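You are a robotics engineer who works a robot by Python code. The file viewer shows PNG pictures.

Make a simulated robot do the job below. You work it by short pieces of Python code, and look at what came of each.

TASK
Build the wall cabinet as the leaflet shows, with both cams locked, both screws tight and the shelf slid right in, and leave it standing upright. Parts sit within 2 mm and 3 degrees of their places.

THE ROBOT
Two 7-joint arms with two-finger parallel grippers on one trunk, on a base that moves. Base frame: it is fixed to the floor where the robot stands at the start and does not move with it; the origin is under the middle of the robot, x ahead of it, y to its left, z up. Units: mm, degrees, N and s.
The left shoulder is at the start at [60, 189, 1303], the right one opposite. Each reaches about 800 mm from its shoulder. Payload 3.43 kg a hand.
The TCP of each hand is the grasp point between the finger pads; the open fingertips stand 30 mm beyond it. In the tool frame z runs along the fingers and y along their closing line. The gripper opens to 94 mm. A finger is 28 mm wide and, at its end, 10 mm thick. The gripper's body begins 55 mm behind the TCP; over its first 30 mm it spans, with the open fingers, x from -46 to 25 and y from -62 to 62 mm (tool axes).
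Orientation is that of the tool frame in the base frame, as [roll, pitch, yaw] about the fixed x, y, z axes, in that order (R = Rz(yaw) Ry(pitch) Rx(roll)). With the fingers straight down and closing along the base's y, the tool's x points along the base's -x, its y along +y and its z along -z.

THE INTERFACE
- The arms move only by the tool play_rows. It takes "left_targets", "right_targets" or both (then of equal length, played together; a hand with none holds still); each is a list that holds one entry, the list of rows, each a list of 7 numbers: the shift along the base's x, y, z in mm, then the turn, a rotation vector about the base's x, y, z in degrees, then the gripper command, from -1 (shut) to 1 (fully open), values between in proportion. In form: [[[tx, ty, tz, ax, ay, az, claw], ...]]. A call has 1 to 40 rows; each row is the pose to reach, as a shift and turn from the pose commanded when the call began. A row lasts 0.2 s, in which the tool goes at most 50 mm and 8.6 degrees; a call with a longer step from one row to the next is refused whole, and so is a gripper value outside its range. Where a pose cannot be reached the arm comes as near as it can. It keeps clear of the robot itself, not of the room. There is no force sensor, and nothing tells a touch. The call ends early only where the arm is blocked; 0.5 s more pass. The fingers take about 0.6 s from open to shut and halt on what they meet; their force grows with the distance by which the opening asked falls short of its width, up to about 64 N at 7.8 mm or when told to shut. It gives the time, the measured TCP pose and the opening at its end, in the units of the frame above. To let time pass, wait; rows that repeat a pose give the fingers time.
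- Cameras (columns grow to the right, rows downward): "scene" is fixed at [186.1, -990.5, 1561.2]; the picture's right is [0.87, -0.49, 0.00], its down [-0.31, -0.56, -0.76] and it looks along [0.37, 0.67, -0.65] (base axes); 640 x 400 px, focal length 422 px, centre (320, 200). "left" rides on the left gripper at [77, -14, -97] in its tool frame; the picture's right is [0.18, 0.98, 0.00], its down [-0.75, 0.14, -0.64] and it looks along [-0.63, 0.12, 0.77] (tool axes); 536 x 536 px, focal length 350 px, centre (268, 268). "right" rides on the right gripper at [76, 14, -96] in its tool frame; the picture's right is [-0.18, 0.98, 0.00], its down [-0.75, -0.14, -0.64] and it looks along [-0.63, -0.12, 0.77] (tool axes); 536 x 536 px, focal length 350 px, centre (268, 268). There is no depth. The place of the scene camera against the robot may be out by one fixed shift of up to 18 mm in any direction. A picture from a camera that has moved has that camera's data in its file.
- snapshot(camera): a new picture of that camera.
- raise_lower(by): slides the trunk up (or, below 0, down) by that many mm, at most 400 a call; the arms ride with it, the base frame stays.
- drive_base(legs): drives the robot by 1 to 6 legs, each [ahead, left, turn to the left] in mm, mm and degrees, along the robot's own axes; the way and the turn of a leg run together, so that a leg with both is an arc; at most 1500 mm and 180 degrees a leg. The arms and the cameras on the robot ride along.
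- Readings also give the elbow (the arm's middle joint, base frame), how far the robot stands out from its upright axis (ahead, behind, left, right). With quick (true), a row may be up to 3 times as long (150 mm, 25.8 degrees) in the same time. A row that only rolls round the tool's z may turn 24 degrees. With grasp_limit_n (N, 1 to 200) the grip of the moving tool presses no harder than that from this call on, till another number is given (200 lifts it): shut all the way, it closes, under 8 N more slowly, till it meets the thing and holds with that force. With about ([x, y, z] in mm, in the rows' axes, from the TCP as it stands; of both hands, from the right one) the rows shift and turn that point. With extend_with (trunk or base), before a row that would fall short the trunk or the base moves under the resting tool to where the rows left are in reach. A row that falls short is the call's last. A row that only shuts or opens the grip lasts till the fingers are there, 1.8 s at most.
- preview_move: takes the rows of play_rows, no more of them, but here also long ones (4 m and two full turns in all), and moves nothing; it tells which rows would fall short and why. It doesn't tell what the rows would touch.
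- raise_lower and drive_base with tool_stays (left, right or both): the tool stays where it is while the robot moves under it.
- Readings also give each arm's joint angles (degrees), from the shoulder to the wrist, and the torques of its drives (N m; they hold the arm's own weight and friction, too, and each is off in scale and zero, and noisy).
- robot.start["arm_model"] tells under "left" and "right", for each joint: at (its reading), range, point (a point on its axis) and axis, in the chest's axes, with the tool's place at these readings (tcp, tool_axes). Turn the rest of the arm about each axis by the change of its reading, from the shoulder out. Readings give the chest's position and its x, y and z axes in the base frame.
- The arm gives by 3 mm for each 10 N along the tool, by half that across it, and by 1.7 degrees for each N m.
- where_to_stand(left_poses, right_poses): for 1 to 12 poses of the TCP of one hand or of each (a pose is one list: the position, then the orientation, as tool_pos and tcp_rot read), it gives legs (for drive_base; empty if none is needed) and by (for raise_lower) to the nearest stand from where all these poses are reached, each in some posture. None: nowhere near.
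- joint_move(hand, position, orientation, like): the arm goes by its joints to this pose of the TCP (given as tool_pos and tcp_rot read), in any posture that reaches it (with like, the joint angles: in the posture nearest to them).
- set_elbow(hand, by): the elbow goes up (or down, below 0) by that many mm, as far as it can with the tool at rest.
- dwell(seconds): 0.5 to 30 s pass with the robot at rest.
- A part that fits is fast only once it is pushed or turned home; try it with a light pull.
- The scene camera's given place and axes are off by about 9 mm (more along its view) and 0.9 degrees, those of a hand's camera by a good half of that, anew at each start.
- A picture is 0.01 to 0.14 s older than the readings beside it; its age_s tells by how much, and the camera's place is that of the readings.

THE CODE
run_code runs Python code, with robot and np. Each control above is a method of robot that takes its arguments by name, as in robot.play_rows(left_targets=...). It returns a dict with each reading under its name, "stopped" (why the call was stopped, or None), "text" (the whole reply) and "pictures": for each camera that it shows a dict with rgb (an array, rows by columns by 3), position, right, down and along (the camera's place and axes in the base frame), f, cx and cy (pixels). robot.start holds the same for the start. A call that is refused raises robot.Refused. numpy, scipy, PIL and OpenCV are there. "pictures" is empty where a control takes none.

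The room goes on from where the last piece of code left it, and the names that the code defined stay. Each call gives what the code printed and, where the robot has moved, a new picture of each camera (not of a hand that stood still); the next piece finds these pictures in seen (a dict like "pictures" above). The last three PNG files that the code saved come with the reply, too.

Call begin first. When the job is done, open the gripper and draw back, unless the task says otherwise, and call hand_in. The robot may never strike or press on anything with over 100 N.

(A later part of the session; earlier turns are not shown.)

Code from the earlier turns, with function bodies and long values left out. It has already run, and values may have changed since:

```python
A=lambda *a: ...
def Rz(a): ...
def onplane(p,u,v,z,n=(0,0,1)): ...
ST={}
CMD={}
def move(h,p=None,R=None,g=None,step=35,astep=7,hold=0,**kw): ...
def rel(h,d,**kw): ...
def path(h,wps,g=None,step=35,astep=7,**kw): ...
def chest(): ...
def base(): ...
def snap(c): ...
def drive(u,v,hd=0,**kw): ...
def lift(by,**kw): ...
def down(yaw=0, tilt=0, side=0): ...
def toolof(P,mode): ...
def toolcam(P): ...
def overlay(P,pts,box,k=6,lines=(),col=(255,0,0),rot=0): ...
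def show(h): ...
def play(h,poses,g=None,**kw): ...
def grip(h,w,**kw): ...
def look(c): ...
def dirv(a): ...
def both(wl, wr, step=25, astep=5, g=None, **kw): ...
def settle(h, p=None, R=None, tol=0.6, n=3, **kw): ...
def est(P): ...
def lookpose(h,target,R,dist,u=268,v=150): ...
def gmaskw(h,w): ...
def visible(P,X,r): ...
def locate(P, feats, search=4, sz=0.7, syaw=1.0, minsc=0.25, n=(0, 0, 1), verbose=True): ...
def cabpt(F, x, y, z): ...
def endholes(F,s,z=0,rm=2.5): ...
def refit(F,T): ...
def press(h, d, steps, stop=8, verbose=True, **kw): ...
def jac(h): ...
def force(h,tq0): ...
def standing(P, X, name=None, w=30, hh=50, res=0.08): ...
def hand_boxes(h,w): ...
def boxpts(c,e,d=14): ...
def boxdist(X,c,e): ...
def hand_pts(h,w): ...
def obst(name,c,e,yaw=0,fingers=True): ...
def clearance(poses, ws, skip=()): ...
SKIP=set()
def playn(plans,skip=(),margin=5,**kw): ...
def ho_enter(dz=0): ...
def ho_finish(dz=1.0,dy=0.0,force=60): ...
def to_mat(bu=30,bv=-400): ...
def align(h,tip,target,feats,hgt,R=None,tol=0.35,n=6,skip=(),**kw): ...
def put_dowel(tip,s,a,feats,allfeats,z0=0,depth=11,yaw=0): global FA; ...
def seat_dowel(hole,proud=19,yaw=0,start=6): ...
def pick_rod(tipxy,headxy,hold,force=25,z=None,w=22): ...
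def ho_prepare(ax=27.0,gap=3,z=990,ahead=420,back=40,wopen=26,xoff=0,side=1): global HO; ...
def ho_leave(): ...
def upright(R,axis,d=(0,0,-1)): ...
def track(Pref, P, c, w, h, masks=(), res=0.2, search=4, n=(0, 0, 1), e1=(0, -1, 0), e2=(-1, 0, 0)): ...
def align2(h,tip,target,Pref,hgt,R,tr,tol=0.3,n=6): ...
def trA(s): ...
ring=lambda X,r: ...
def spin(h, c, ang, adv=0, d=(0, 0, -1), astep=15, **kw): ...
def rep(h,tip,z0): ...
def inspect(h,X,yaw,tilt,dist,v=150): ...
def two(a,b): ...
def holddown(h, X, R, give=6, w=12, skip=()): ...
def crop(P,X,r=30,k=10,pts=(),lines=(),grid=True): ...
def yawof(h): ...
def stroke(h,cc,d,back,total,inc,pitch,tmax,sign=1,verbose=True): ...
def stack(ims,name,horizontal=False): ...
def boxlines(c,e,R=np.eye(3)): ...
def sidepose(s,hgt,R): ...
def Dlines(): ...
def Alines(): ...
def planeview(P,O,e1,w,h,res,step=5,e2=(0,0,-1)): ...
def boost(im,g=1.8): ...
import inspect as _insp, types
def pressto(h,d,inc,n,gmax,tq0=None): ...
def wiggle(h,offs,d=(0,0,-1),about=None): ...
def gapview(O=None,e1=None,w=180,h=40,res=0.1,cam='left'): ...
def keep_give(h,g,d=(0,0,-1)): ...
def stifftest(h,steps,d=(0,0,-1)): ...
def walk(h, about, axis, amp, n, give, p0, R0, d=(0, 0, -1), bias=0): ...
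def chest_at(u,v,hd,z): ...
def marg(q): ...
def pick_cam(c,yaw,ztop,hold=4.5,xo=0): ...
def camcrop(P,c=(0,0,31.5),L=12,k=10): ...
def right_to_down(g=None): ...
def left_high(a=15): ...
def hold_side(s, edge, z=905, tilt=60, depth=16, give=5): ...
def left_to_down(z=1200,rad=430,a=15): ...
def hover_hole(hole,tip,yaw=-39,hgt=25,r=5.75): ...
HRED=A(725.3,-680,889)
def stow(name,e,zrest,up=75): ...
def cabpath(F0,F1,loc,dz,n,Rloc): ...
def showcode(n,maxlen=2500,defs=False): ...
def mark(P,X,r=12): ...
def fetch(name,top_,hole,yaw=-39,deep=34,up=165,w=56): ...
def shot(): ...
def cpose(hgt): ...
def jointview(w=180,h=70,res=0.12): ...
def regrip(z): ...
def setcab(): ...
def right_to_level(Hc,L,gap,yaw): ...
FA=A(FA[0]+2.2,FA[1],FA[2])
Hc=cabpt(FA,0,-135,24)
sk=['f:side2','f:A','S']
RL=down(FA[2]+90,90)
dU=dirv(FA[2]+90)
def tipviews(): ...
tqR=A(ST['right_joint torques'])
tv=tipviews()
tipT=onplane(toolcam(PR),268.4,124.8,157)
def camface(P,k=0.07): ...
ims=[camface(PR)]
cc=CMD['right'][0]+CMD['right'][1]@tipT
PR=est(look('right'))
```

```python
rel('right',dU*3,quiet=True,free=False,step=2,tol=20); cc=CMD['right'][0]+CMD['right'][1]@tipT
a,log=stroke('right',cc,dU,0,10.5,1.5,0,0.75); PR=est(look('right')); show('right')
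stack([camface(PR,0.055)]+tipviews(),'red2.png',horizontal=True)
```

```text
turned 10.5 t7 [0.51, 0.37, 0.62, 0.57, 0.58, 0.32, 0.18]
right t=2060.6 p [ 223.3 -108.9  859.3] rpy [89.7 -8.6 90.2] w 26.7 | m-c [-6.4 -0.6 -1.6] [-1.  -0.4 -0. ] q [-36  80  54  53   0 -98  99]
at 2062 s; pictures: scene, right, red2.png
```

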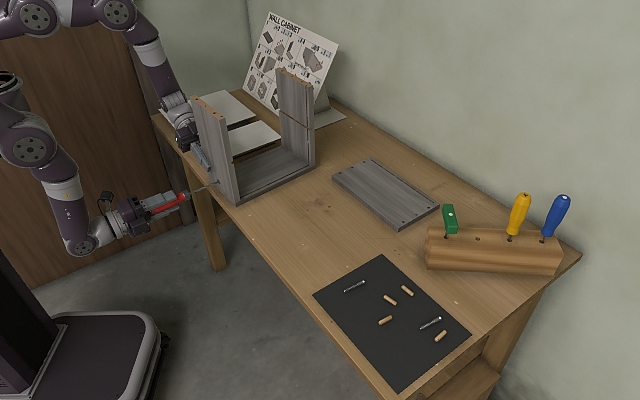

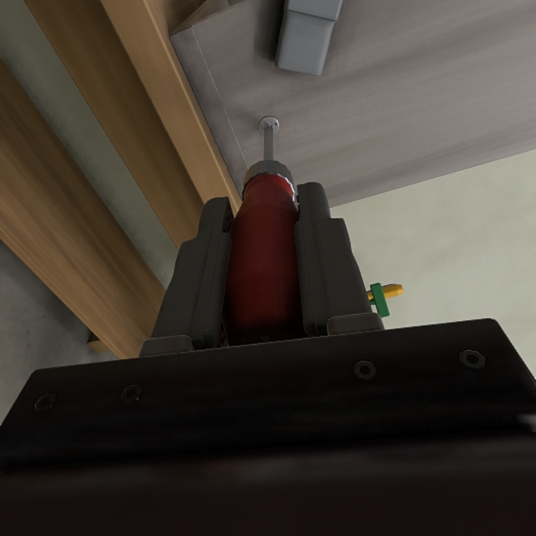

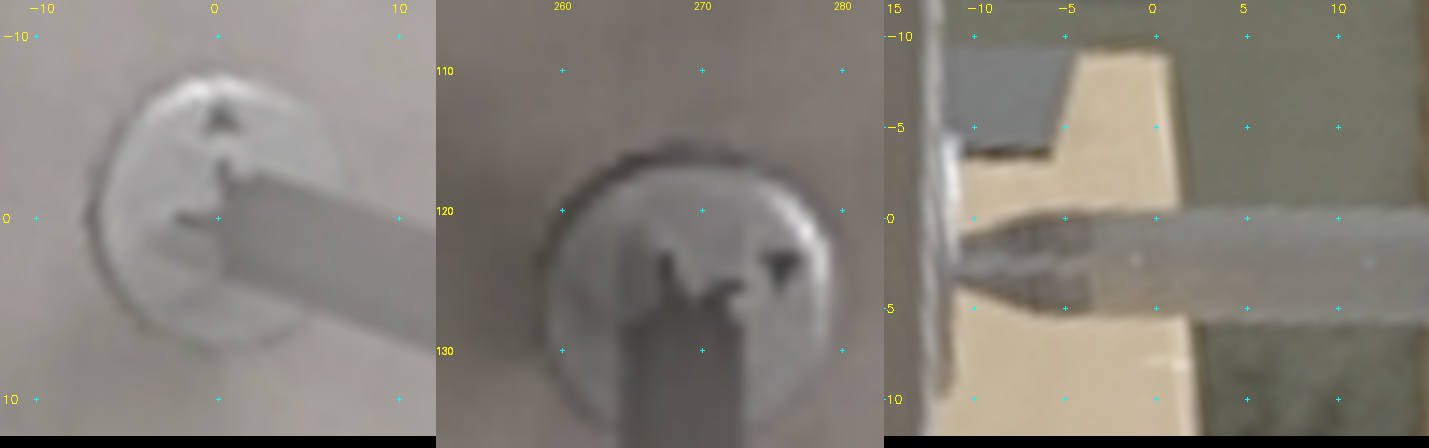

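```python
spin('right',cc,-4,d=dU); rel('right',-dU*20,quiet=True,free=False,step=3,tol=20); rel('right',-dU*25,quiet=True)
spin('right',cc,-95,d=dU,astep=12)
m,Rm=toolof(snap('left'),'avg'); move('left',m,quiet=True,free=False,skip=sk,tol=20); grip('left',50,skip=sk)
rel('left',A(0,60,15),quiet=True,skip=sk,step=15)
PR=est(settle('right',n=1)); PL=est(look('left'))
stack([boost(planeview(PR,Hc+A(3,0,-10),A(0,-1,0),190,80,0.11,step=10))],'red.png')
move('left',A(380,85,950),down(-60,55),quiet=True)
move('right',A(150,-155,875),down(-10,78),quiet=True)
lift(1348-chest()[0][2])
right_to_down(); left_high(); left_to_down(1180)
move('right',CMD['right'][0]*A(1,1,0)+A(0,0,1150),quiet=True)
drive(-120,-470,0); drive(170,-470,0)
P,e=hover_hole(HRED,A(-0.5,0,155))
stack([crop(toolcam(P),A(0,0,165),r=25,k=12)],'red2.png')
```

```text
chest [-167.18   76.85 1346.3 ] None
right t=2079.2 p [ 109.8 -353.4 1094.5] rpy [180.    0.  144.9] w 26.7 | m-c [-0.  -0.2 -0.4] [-0.  -0.   0.1] q [ 0 36 26 88  0 29  0]
left t=2082.8 p [ 474.    18.1 1199.8] rpy [-179.8   59.6  159.9] w 50.1 | m-c [ 0.2 -0.  -0.1] [0.  0.1 0. ] q [ 15  38   8 119  -1 -45   0]
left t=2085.1 p [ 388.3   49.  1179.1] rpy [-179.7    0.4  159.6] w 50.1 | m-c [-0.1 -0.1 -0.3] [-0.1 -0.1 -0. ] q [ 15  40  -4 104   1  38  -1]
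base [-115.03 -476.94    0.3 ] None stands out [523.0, 239.0, 352.0, 266.0]
base [ 170.39 -467.75    0.4 ] None stands out [522.0, 260.0, 352.0, 266.0]
hole (array([ 725.5, -680.6,  889. ]), 0.5687810182571411, 5.75) err [ 0.38 -0.94 -0.  ]
at 2098 s; pictures: scene, right, left, red.png, red2.png
```

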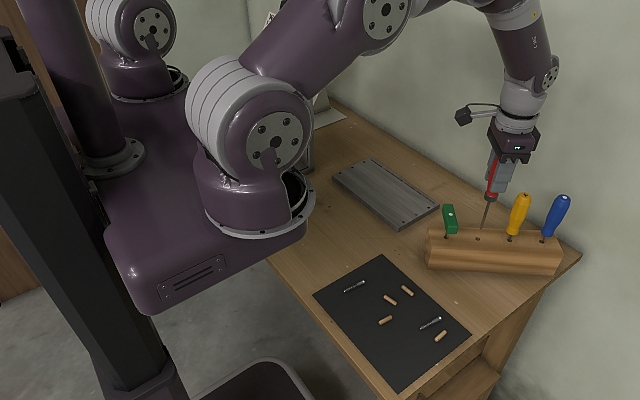

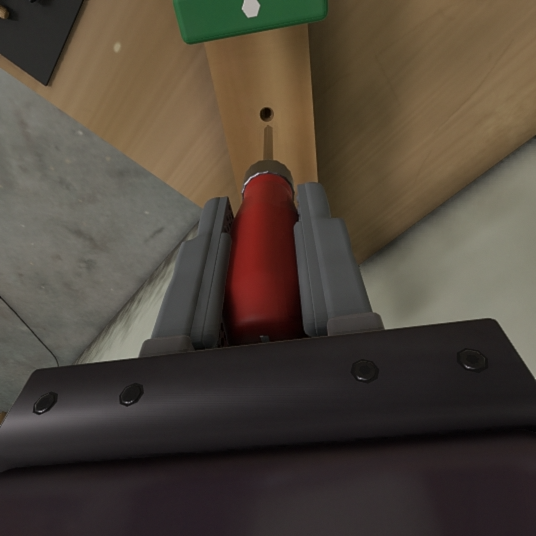

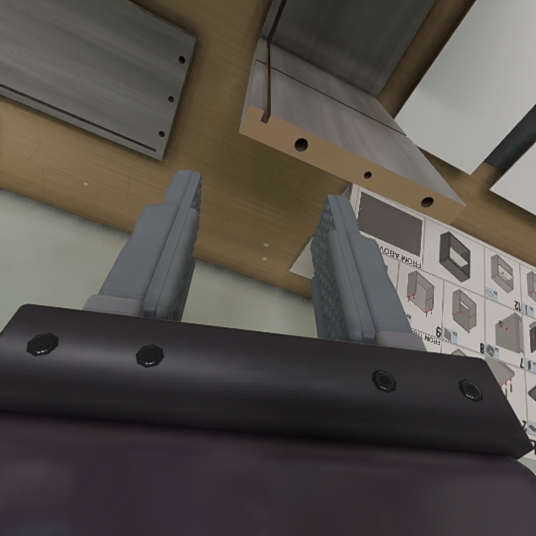

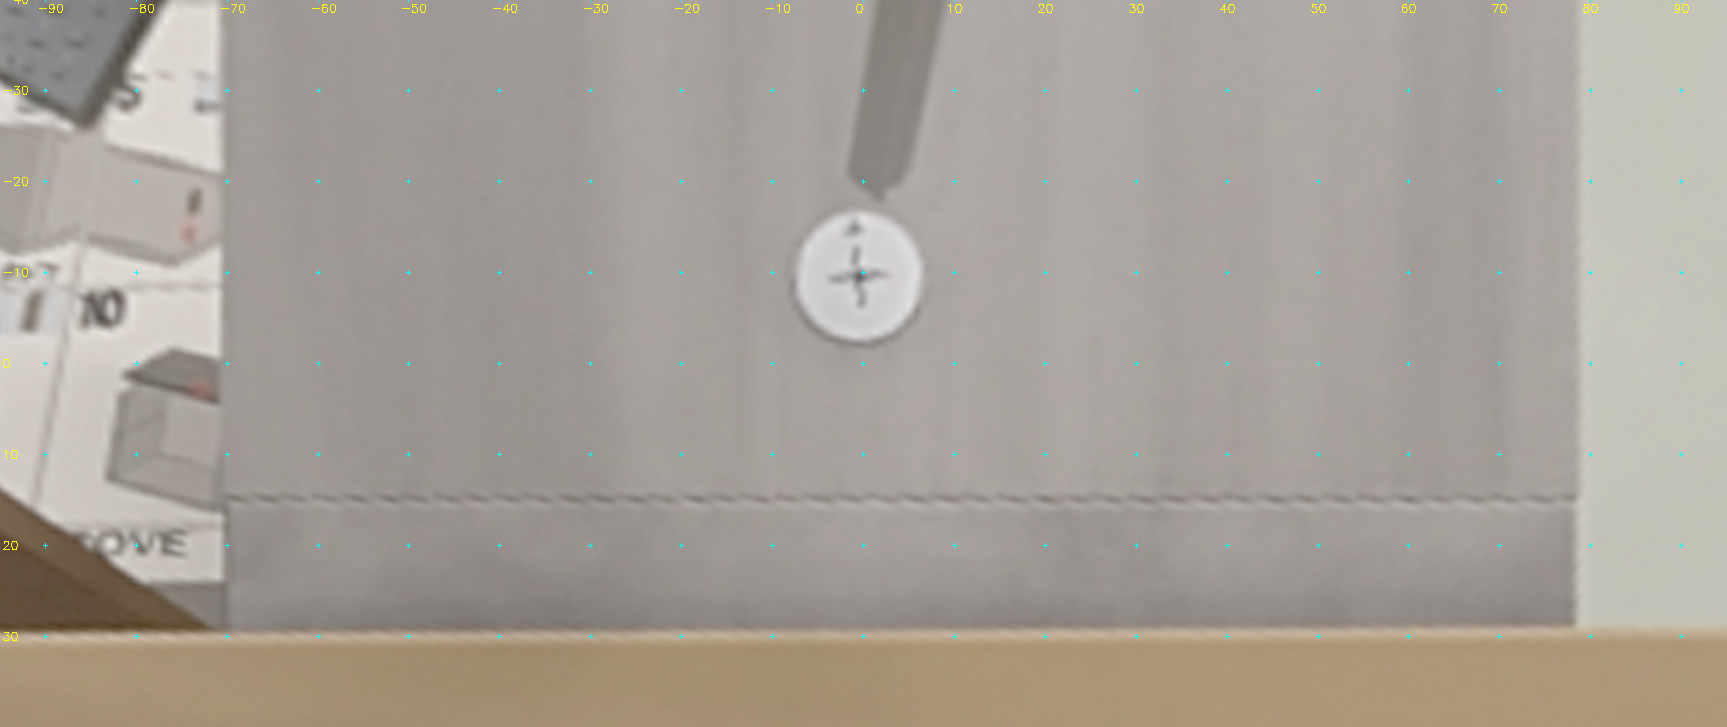

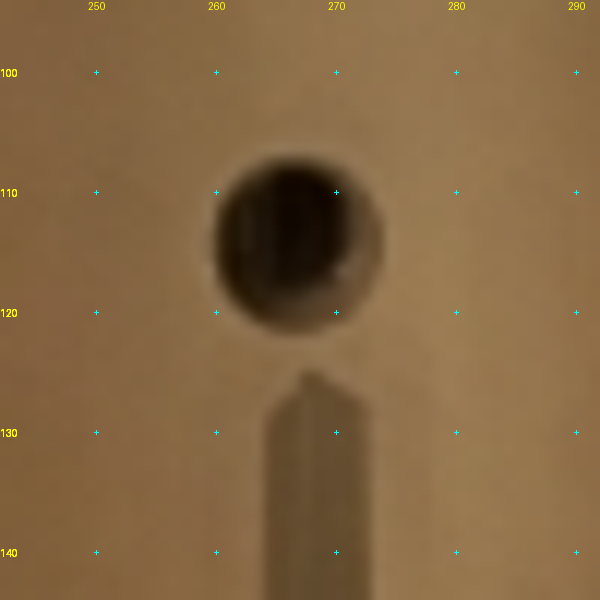

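```python
b=base(); move('right',CMD['right'][0]*A(1,1,0)+A(0,0,1146),quiet=True); move('right',A(b[0]+470,b[1]-189,1146),down(0),quiet=True)
drive(-170,-470,0)
b=base(); move('right',A(b[0]+440,b[1]-189,1080),down(0),quiet=True)
drive(-170,78,-35)
b=base(); hd=b[2]; SL=A(b[0],b[1],0)+Rz(hd)@A(60,189,0)
move('left',SL+dirv(hd+15)*500+A(0,0,1150),down(hd+15,55),quiet=True); show('left')
move('left',A(370,90,1040),down(-60,55),quiet=True)
FA=A(FA[0]+3.0,FA[1],FA[2]); setcab(); Hc=cabpt(FA,0,-135,24)
PR=right_to_level(Hc,158,30,FA[2]+90)
PL,ph,Rh=hold_side(-1,-70); show('left')
ls=[[cabpt(FA,-70,y,z) for z in (-16,120)] for y in (-119,-135)]
stack([overlay(PL,[],(150,60,400,310),3,ls)],'A.png')
```

```text
base [-182.22 -464.54    0.2 ] None stands out [520.0, 262.0, 352.0, 265.0]
base [-171.63   84.06  -33.9 ] None stands out [522.0, 261.0, 351.0, 266.0]
left t=2111.2 p [ 457.2   47.4 1151.1] rpy [-179.9   54.7  161. ] w 50.1 | m-c [0.1 0.5 0.3] [ 0.   0.1 -0. ] q [ 15  41  14 117   0 -46   0]
chest [-168.3    85.66 1245.1 ] None
right t=2122.5 p [ 181.  -109.9  859.6] rpy [30.5 90.  30.7] w 26.8 | m-c [ 0.5  0.1 -0.1] [ 0. -0. -0.] q [ -32   79   62   53   -2 -104   -1]
left t=2125.6 p [376.5  -0.1 910.7] rpy [179.9  60.1  90.1] w 50.1 | m-c [0.5 0.  0.4] [-0.1 -0.  -0.1] q [ 30  73  10  88 -90 -60  10]
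at 2126 s; pictures: scene, right, left, A.png
```

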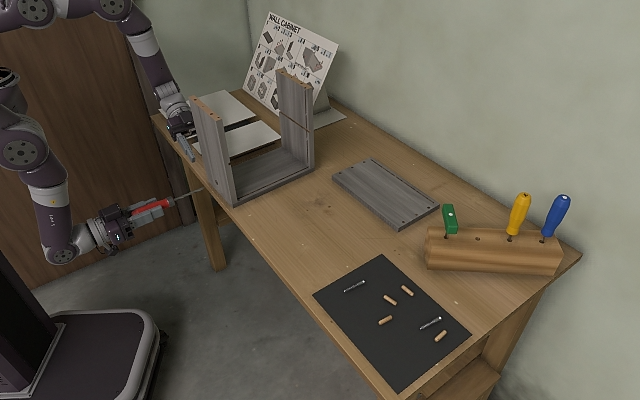

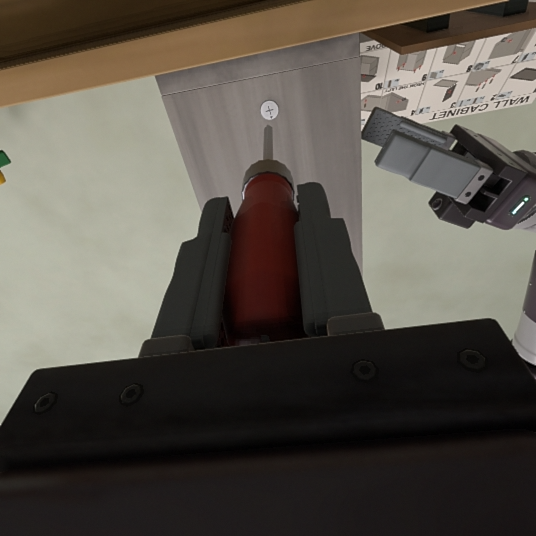

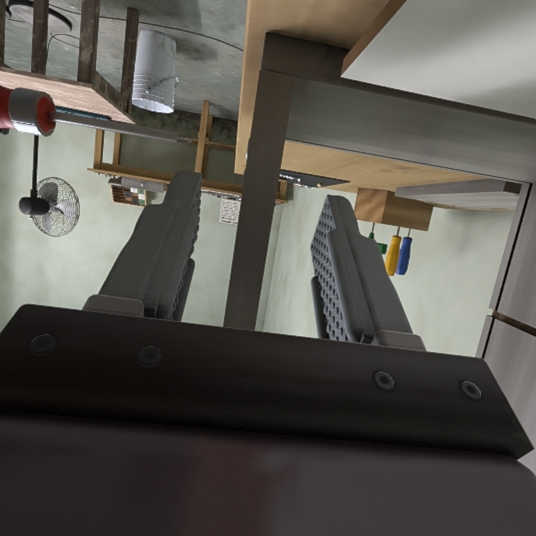

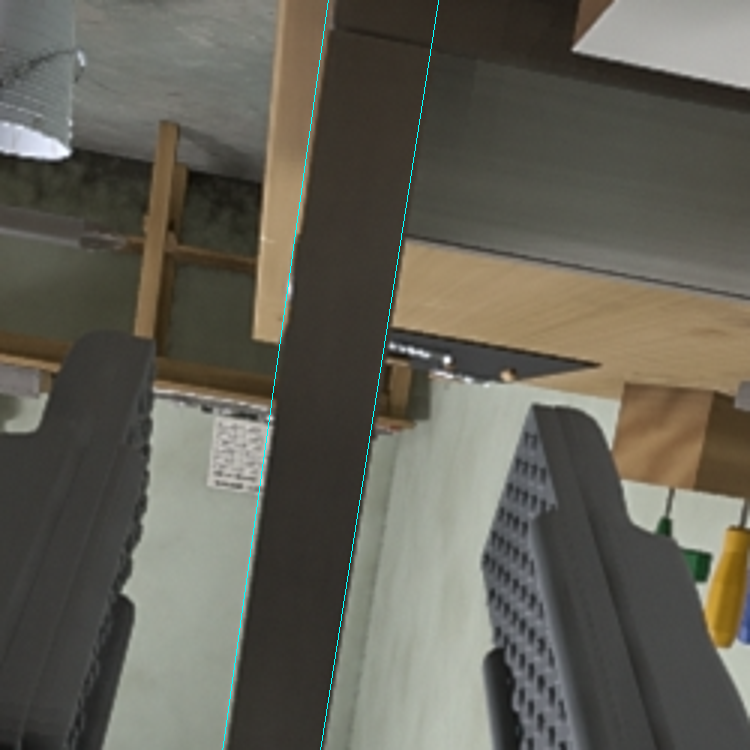

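```python
settle('left',ph+A(0.5,0,0),Rh,step=12,skip=sk); print(grip('left',0,grasp_limit_n=200,skip=sk))
rel('left',[0,0,-9],quiet=True,free=False,step=3,skip=sk,tol=20); show('left')
PR=est(settle('right',Hc-RL@A(0,0,158+7),RL,step=8)); tv=tipviews()
rel('right',dU*9,quiet=True,free=False,step=3); show('right')
stack(tv+tipviews(),'red.png',horizontal=True)
```

```text
20.2
left t=2129.1 p [375.2 -56.1 904.9] rpy [179.8  59.8  90.7] w 20.2 | m-c [-1.5 -1.2  8.5] [ 0.3 -0.1  0.5] q [ 22  75  10  85 -83 -58  12]
right t=2132.3 p [ 212.3 -109.7  860.3] rpy [-2.4 89.8 -2.1] w 26.8 | m-c [0.1 0.4 0.3] [-0.  -0.1  0. ] q [-32  80  58  50  -2 -98   0]
at 2132 s; pictures: scene, right, left, red.png
```

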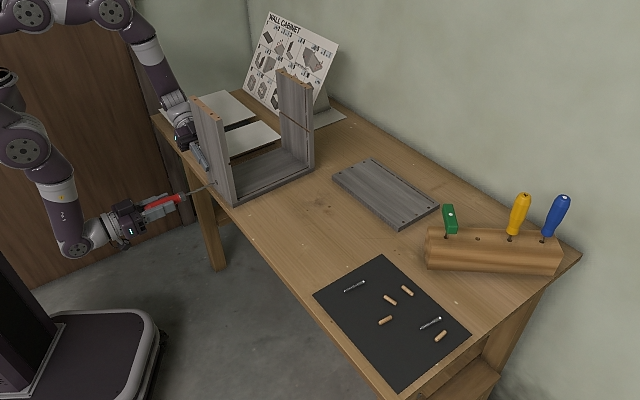

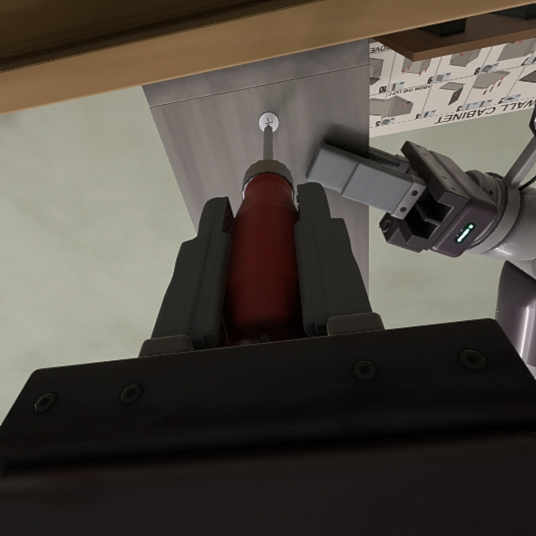

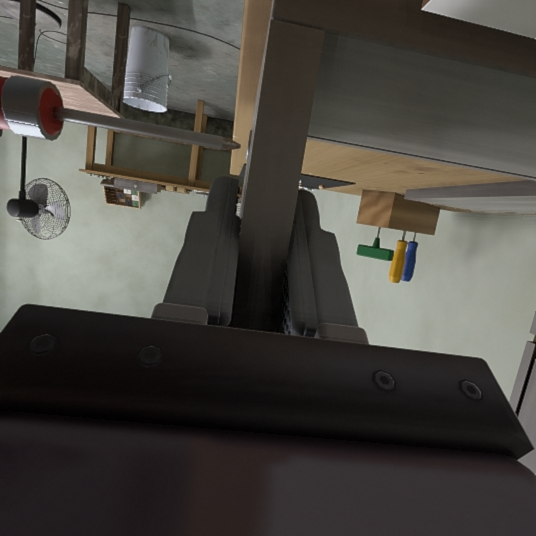

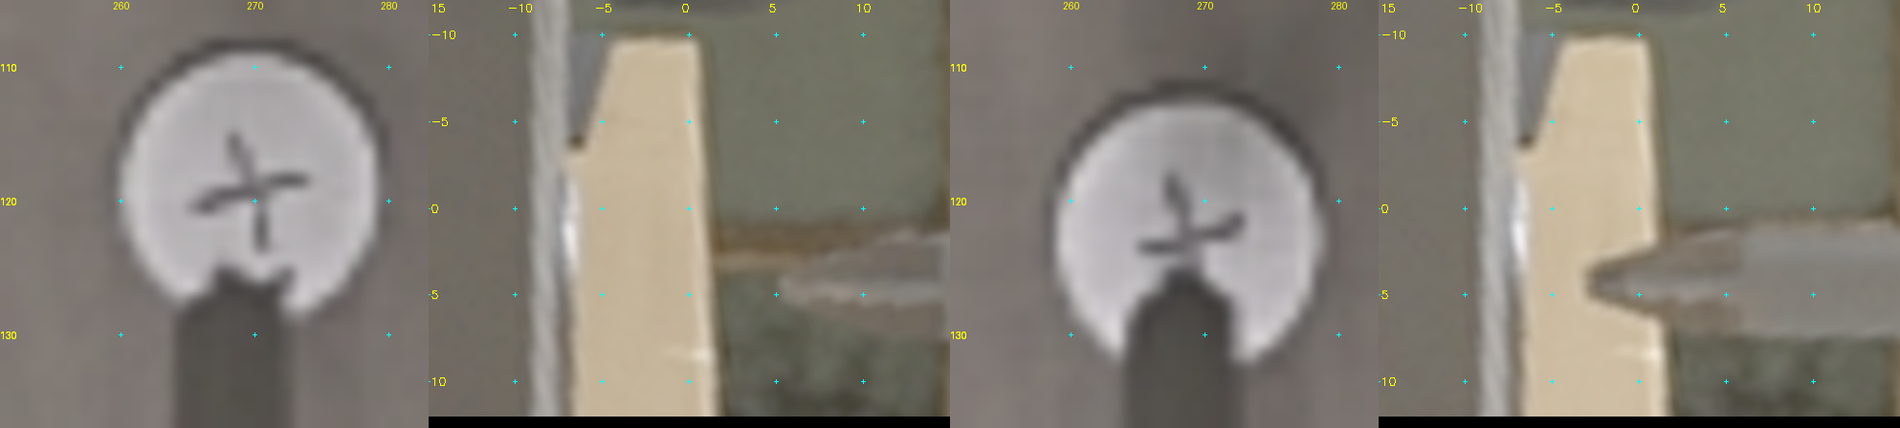

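```python
cc=CMD['right'][0]+CMD['right'][1]@tipT; spin('right',cc,-25,d=dU,astep=8); tqR=A(ST['right_joint torques'])
for s in (4.5,3,3):
    rel('right',dU*s+A(0,0,-0.1),quiet=True,free=False,step=2,tol=20); m=toolof(snap('right'),'avg')[0]; print(m.round(1),(m-CMD['right'][0]).round(1),force('right',tqR).round(0))
cc=CMD['right'][0]+CMD['right'][1]@tipT; ims=[tipviews()[1].copy()[:, :330]]
for i in range(8):
    a,log=stroke('right',cc,dU,0,4,4,0,0.15); m=toolof(snap('right'),'avg')[0]; print(ST['right_joint angles'][6],(m-CMD['right'][0]).round(1))
    if i%2==1 or log[-1]>0.15: ims.append(tipviews()[1].copy()[:, :330])
    if log[-1]>0.15: break
stack(ims,'red2.png',horizontal=True)
```

```text
[ 215.5 -111.   859.7] [-1.2 -0.6 -0.4] [ 3. -2. -0.]
[ 215.8 -110.8  859.9] [-4.  -0.4 -0.1] [11. -2. -2.]
[ 217.9 -110.9  859. ] [-4.9 -0.4 -0.9] [14. -2. -3.]
  turned 4 t7 [-0.01]
-21.1 [-5.4 -0.2 -0.8]
  turned 4 t7 [0.0]
-17.2 [-3.7  0.3  0.7]
  turned 4 t7 [0.0]
-13.1 [-2.6  1.3 -0.4]
  turned 4 t7 [0.02]
-9.2 [-1.8  1.1 -0.2]
  turned 4 t7 [0.04]
-5.5 [-2.6  0.9  0.2]
  turned 4 t7 [-0.03]
-1.6 [-3.2  0.4 -0.2]
  turned 4 t7 [0.0]
2.5 [-0.8 -0.7 -0.6]
  turned 4 t7 [0.01]
6.8 [ 0.1  0.1 -0.1]
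at 2142 s; pictures: scene, right, left, red2.png
```

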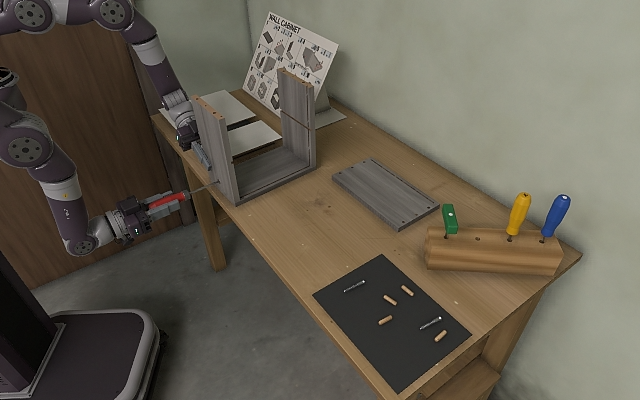

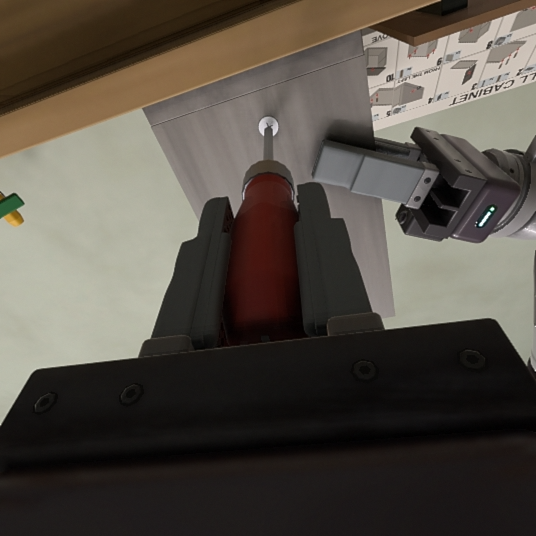

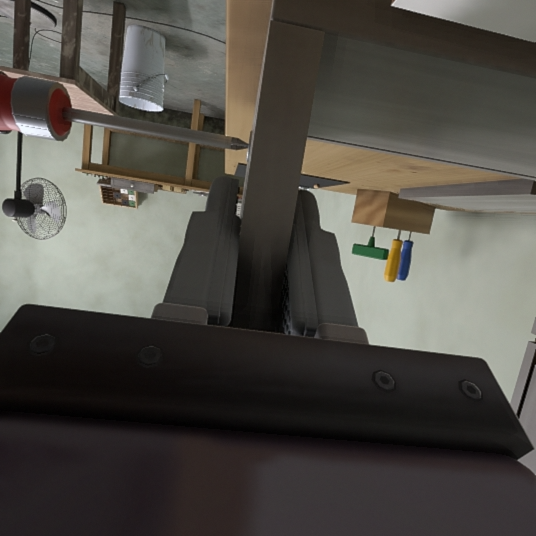

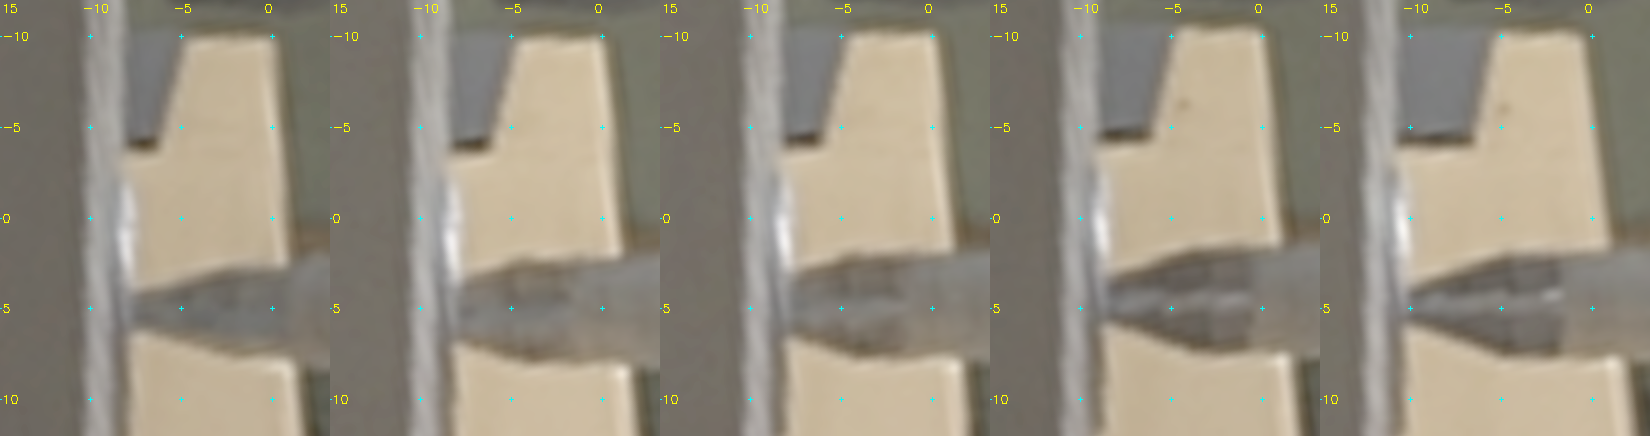

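```python
show('left'); show('right'); print(base(), chest(), FA, SKIP)
print(Hc,dU,tipT,cc)
P=snap('scene')
from PIL import Image
Image.fromarray(P['rgb']).resize((1280,800),Image.LANCZOS).save('sc.png')
```

```text
left t=2141.6 p [375.2 -56.1 904.9] rpy [179.8  59.8  90.7] w 20.2 | m-c [-1.5 -1.2  8.5] [ 0.3 -0.1  0.5] q [ 22  75  10  84 -83 -58  13]
right t=2141.6 p [ 222.7 -110.1  859.6] rpy [91.2 83.  91.8] w 26.8 | m-c [-0.  -0.2 -0.1] [-0.   0.2  0.3] q [-32  80  57  50  -2 -96   7]
[-171.63   84.06  -33.9 ] (array([-170.09,   85.88, 1245.4 ]), array([[ 0.83,  0.56,  0.  ],
       [-0.56,  0.83,  0.  ],
       [-0.  , -0.  ,  1.  ]])) [ 503.2  -108.5   -89.72] set()
[ 368.2  -109.17  859.8 ] [1. 0. 0.] [ -0.91   0.21 157.  ] [ 379.72 -109.03  860.84]
at 2142 s; pictures: sc.png
```

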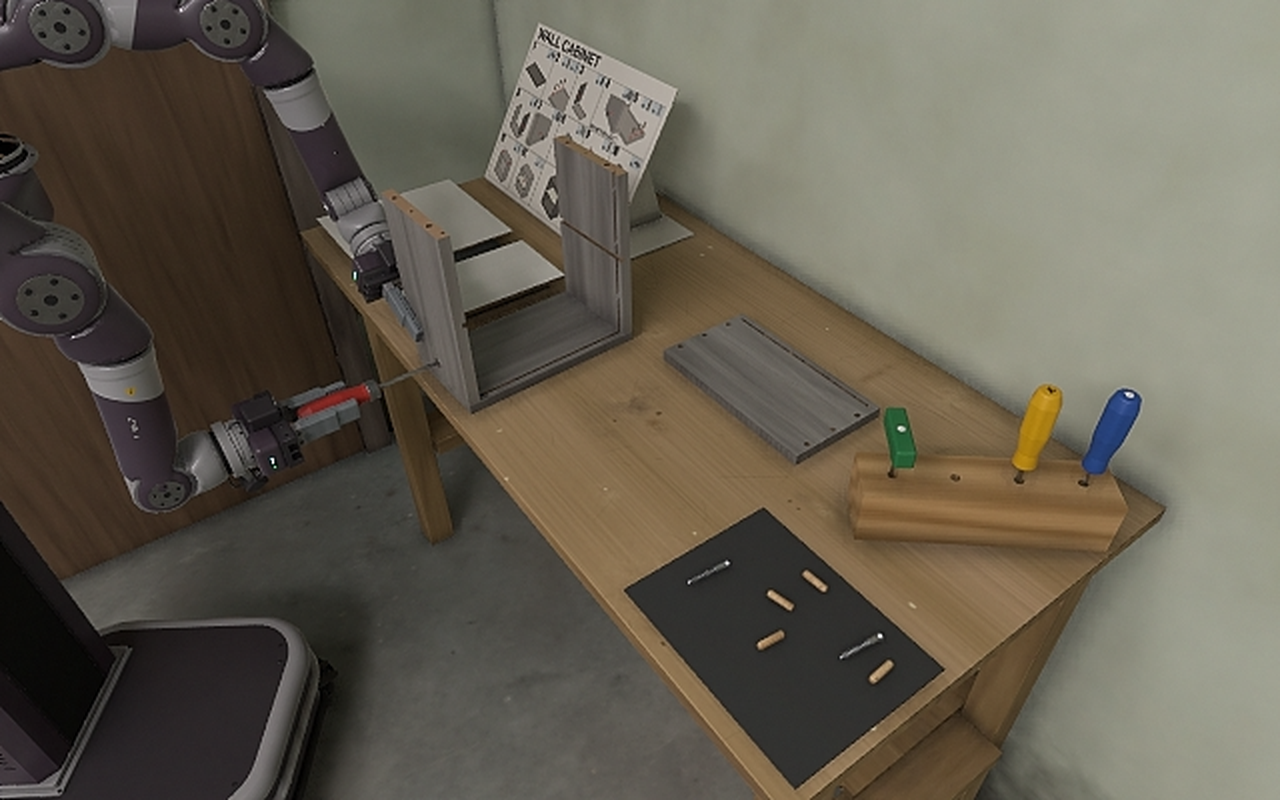

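```python
import linecache
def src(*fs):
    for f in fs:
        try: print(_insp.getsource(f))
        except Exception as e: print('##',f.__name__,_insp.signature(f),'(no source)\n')
for n in range(216,223): showcode(n,1800)
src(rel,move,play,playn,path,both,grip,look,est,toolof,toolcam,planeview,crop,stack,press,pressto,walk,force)
```

```text
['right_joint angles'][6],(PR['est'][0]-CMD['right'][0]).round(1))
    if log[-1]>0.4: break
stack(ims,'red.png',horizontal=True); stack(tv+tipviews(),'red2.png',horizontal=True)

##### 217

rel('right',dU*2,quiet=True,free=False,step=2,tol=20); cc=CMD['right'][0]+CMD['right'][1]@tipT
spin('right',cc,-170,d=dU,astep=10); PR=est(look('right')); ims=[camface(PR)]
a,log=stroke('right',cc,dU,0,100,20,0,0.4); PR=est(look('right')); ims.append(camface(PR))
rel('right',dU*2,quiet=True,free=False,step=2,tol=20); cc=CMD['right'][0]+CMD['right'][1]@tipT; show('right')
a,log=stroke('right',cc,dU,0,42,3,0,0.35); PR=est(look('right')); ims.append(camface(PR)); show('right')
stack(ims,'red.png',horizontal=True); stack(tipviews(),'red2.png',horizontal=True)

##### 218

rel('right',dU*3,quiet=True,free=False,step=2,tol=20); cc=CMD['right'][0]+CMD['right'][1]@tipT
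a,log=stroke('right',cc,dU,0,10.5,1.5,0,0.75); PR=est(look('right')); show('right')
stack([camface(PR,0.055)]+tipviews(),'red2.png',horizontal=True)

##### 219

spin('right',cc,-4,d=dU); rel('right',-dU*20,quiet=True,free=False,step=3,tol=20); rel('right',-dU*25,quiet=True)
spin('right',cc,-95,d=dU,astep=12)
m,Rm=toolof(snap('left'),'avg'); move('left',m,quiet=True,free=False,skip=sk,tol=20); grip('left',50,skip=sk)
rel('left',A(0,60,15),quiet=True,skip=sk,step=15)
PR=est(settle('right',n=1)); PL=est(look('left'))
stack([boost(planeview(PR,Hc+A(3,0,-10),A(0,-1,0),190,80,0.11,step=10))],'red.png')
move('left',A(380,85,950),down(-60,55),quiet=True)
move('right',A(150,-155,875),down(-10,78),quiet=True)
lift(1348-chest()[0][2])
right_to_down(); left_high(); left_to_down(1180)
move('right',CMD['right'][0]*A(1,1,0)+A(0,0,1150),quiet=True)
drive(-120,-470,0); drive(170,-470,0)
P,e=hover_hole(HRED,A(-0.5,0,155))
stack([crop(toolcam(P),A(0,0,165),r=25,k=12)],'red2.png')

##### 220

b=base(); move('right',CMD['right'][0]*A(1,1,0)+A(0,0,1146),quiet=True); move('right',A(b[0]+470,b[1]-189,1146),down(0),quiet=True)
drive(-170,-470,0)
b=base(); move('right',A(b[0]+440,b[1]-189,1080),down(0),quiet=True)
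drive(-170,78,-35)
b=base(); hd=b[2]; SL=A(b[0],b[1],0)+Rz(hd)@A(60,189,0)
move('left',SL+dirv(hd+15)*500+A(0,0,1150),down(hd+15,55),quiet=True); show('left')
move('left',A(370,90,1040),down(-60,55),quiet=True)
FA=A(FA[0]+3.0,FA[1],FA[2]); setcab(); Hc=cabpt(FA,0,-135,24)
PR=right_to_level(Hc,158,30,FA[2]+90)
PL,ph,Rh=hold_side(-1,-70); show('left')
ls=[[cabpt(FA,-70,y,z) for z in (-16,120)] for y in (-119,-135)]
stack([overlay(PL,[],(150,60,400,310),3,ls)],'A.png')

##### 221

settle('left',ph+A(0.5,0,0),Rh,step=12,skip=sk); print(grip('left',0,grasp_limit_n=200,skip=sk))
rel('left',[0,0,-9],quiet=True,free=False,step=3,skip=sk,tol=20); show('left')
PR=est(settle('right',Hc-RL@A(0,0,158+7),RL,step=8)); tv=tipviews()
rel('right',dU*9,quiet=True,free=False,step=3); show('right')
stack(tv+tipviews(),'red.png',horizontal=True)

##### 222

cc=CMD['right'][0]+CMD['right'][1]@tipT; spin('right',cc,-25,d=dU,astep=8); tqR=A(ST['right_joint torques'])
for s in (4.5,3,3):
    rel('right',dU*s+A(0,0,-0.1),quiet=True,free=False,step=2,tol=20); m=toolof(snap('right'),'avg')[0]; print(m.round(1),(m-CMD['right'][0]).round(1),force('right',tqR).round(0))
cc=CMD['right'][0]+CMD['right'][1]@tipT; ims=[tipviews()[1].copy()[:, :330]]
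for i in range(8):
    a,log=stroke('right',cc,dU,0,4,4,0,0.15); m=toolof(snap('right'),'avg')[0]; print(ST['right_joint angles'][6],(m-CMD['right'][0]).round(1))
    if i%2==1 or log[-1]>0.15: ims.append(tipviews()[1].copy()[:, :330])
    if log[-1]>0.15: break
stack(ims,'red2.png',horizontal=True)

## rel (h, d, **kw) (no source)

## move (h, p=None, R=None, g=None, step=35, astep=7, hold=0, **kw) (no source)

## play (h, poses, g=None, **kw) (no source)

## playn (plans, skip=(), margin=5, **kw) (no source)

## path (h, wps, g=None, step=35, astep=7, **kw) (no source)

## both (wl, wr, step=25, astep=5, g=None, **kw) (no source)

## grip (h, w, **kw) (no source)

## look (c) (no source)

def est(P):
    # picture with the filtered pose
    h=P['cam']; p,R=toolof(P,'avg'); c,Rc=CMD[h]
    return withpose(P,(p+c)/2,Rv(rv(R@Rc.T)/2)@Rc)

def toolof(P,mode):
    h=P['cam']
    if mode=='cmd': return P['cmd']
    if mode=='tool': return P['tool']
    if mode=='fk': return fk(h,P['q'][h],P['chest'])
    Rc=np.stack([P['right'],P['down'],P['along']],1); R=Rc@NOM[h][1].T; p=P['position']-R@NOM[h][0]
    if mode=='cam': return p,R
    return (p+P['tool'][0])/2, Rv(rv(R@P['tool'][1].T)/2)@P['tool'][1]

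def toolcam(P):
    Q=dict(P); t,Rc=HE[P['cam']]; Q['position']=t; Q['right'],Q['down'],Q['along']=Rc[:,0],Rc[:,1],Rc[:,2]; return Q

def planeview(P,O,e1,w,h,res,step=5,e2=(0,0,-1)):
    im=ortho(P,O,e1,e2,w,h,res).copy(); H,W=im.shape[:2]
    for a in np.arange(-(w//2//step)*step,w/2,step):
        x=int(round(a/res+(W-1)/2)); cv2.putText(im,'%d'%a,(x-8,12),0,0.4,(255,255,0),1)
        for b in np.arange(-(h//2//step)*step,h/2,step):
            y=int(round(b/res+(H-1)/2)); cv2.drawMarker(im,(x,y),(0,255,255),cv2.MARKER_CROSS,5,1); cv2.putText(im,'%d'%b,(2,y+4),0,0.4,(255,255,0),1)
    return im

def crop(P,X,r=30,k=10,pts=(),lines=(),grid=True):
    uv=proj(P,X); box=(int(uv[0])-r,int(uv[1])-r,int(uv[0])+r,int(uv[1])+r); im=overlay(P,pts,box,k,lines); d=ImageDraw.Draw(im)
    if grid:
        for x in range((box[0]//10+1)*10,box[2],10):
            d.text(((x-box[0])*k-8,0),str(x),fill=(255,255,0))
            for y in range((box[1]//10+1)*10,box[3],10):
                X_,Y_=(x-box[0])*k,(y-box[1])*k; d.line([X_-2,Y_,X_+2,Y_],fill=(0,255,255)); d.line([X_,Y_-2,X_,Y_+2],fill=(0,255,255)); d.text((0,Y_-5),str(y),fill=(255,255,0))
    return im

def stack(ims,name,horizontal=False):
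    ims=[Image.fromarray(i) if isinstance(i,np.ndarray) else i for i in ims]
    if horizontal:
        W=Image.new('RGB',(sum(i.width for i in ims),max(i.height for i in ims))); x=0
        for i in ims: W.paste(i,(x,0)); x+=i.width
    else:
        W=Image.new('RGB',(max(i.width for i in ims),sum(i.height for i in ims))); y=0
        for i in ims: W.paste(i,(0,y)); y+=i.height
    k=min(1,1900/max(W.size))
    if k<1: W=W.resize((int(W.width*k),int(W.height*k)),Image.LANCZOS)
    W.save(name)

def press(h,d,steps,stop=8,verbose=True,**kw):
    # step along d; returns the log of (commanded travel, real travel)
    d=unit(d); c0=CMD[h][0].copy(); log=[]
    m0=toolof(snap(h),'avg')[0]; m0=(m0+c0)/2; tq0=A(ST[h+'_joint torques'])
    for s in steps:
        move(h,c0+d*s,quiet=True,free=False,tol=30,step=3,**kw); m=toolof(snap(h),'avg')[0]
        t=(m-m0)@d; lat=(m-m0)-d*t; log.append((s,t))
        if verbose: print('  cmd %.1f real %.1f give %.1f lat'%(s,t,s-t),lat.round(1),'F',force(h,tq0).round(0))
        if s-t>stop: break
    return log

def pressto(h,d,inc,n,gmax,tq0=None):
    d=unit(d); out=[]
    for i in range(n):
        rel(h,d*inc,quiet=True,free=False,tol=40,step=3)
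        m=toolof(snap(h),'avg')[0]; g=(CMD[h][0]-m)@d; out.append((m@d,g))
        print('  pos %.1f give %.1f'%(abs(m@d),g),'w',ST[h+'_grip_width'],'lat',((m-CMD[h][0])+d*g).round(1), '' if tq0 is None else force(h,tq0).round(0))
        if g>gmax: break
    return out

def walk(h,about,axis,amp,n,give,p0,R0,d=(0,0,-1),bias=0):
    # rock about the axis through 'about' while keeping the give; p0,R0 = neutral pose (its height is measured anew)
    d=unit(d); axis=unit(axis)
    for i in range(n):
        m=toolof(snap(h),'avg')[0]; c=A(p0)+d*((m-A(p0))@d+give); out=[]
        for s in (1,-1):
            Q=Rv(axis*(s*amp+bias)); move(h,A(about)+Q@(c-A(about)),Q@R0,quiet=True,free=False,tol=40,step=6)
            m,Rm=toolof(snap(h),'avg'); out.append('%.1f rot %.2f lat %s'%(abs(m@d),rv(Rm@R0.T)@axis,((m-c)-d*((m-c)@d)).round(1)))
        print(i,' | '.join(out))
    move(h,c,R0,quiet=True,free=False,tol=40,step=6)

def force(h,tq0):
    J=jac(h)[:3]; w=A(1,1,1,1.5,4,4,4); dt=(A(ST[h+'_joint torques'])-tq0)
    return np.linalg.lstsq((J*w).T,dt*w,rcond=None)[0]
at 2142 s; pictures: none, as the robot has not moved
```

```python
rel('right',-dU*5,quiet=True,free=False,step=2,tol=20)
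cc=CMD['right'][0]+CMD['right'][1]@tipT
spin('right',cc,-13-ST['right_joint angles'][6],d=dU,astep=8); show('right'); tqR=A(ST['right_joint torques'])
ims=[tipviews()[1].copy()[:, :330]]
for s in (4,3,3,3):
    rel('right',dU*s,quiet=True,free=False,step=2,tol=20); m=toolof(snap('right'),'avg')[0]; ml=toolof(snap('left'),'avg')[0]
    print(m.round(1),(m-CMD['right'][0]).round(1),force('right',tqR).round(0),'left',ml.round(1))
    ims.append(tipviews()[1].copy()[:, :330])
stack(ims,'red2.png',horizontal=True)
PR=est(look('right')); stack([camface(PR,0.05)],'red.png')
```

```text
right t=2144.2 p [ 218.7 -110.8  860.8] rpy [-90.1  77.1 -89.9] w 26.8 | m-c [ 1.  -0.5  1. ] [-0.1  0.1 -0.1] q [-32  80  58  50  -2 -97 -13]
[ 221.7 -110.   859.7] [ 0.   0.2 -0.1] [ 3. -2. -1.] left [382.  -54.9 905.6]
[ 223.4 -109.9  859. ] [-1.3  0.3 -0.8] [ 5. -2. -0.] left [382.  -54.9 905.6]
[ 223.4 -110.4  858.5] [-4.3 -0.2 -1.3] [10. -2. -1.] left [381.9 -54.9 905.6]
[ 224.5 -110.   858.8] [-6.2  0.2 -1. ] [16. -3. -2.] left [381.5 -54.7 905.4]
at 2147 s; pictures: scene, right, red2.png, red.png
```

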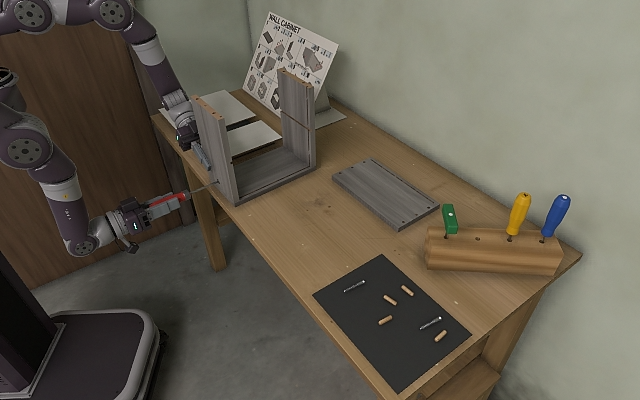

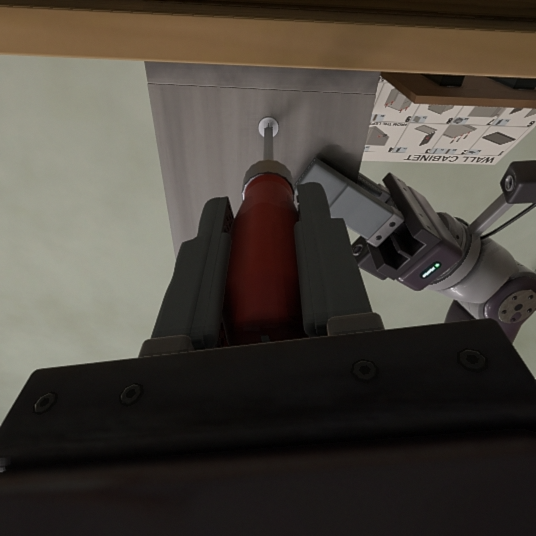

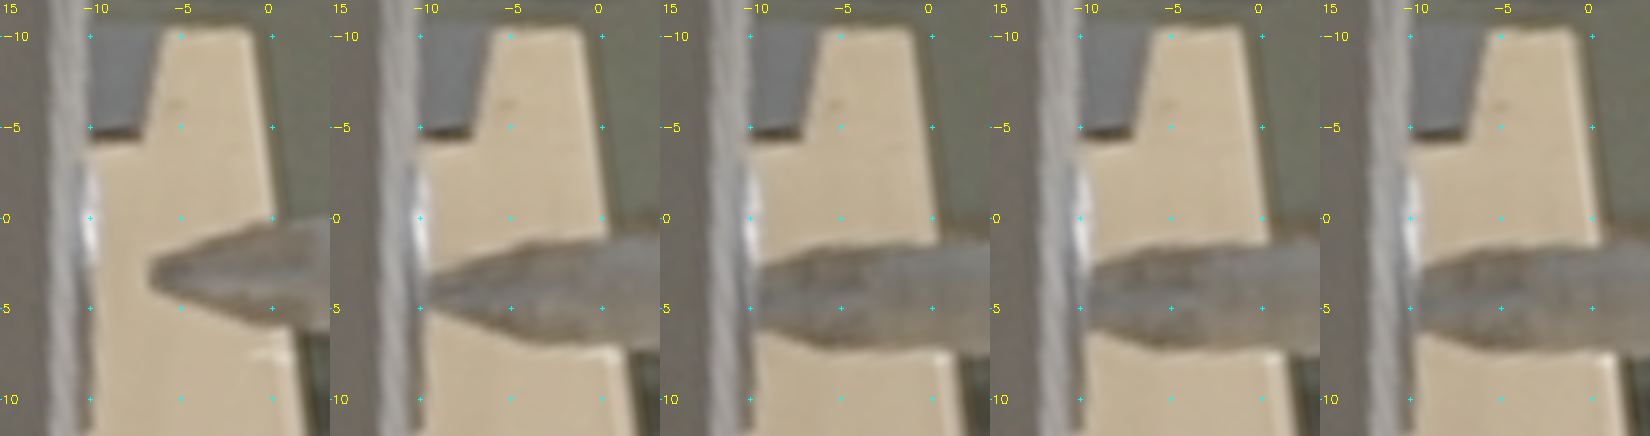

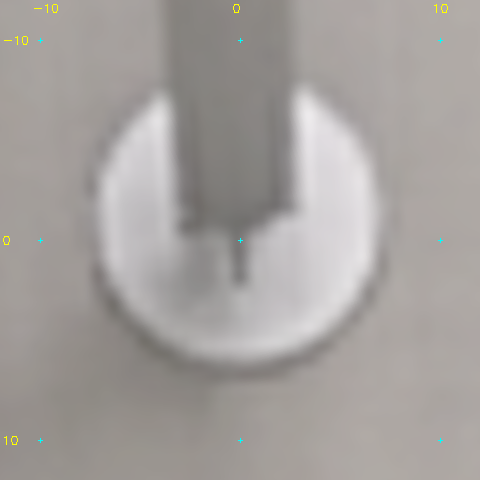

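```python
rel('right',dU*3,quiet=True,free=False,step=2,tol=20); m=toolof(snap('right'),'avg')[0]; print(m.round(1),(m-CMD['right'][0]).round(1),force('right',tqR).round(0))
cc=CMD['right'][0]+CMD['right'][1]@tipT; ims=[tipviews()[1].copy()[:, :330]]; u0=m[0]
for i in range(12):
    a,log=stroke('right',cc,dU,0,1.5,1.5,0,0.9,verbose=False); m=toolof(snap('right'),'avg')[0]; print(ST['right_joint angles'][6],log,m.round(1),(m-CMD['right'][0]).round(1))
    if i%3==2 or log[-1]>0.88: ims.append(tipviews()[1].copy()[:, :330])
    if log[-1]>0.88: break
stack(ims,'red2.png',horizontal=True)
PR=est(look('right')); stack([camface(PR,0.05)],'red.png')
```

```text
[ 225.3 -110.1  858. ] [-8.4  0.1 -1.8] [21. -2. -2.]
-11.5 [-0.02] [ 225.  -110.   858.5] [-8.7  0.1 -1.3]
-10.1 [-0.03] [ 223.7 -109.5  859.5] [-10.    0.6  -0.3]
-8.7 [0.22] [ 224.3 -109.9  858.3] [-9.4  0.2 -1.4]
-8.1 [0.49] [ 225.5 -111.2  859.3] [-8.2 -1.1 -0.5]
-6.5 [0.34] [ 224.6 -109.8  859.2] [-9.1  0.3 -0.5]
-4.9 [0.59] [ 226.  -109.   858.8] [-7.7  1.  -1. ]
-3.4 [0.32] [ 225.2 -110.7  858.6] [-8.5 -0.7 -1.1]
-1.8 [0.65] [ 225.4 -110.1  858.7] [-8.3 -0.1 -1. ]
0.2 [0.7] [ 226.5 -110.7  858.3] [-7.2 -0.8 -1.4]
1.9 [-0.03] [ 227.6 -109.9  858.6] [-6.1 -0.  -1.1]
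3.4 [0.21] [ 227.1 -109.3  858.9] [-6.6  0.5 -0.8]
5.1 [-0.02] [ 226.9 -109.5  858.5] [-6.8  0.3 -1.3]
at 2154 s; pictures: scene, right, left, red2.png, red.png
```

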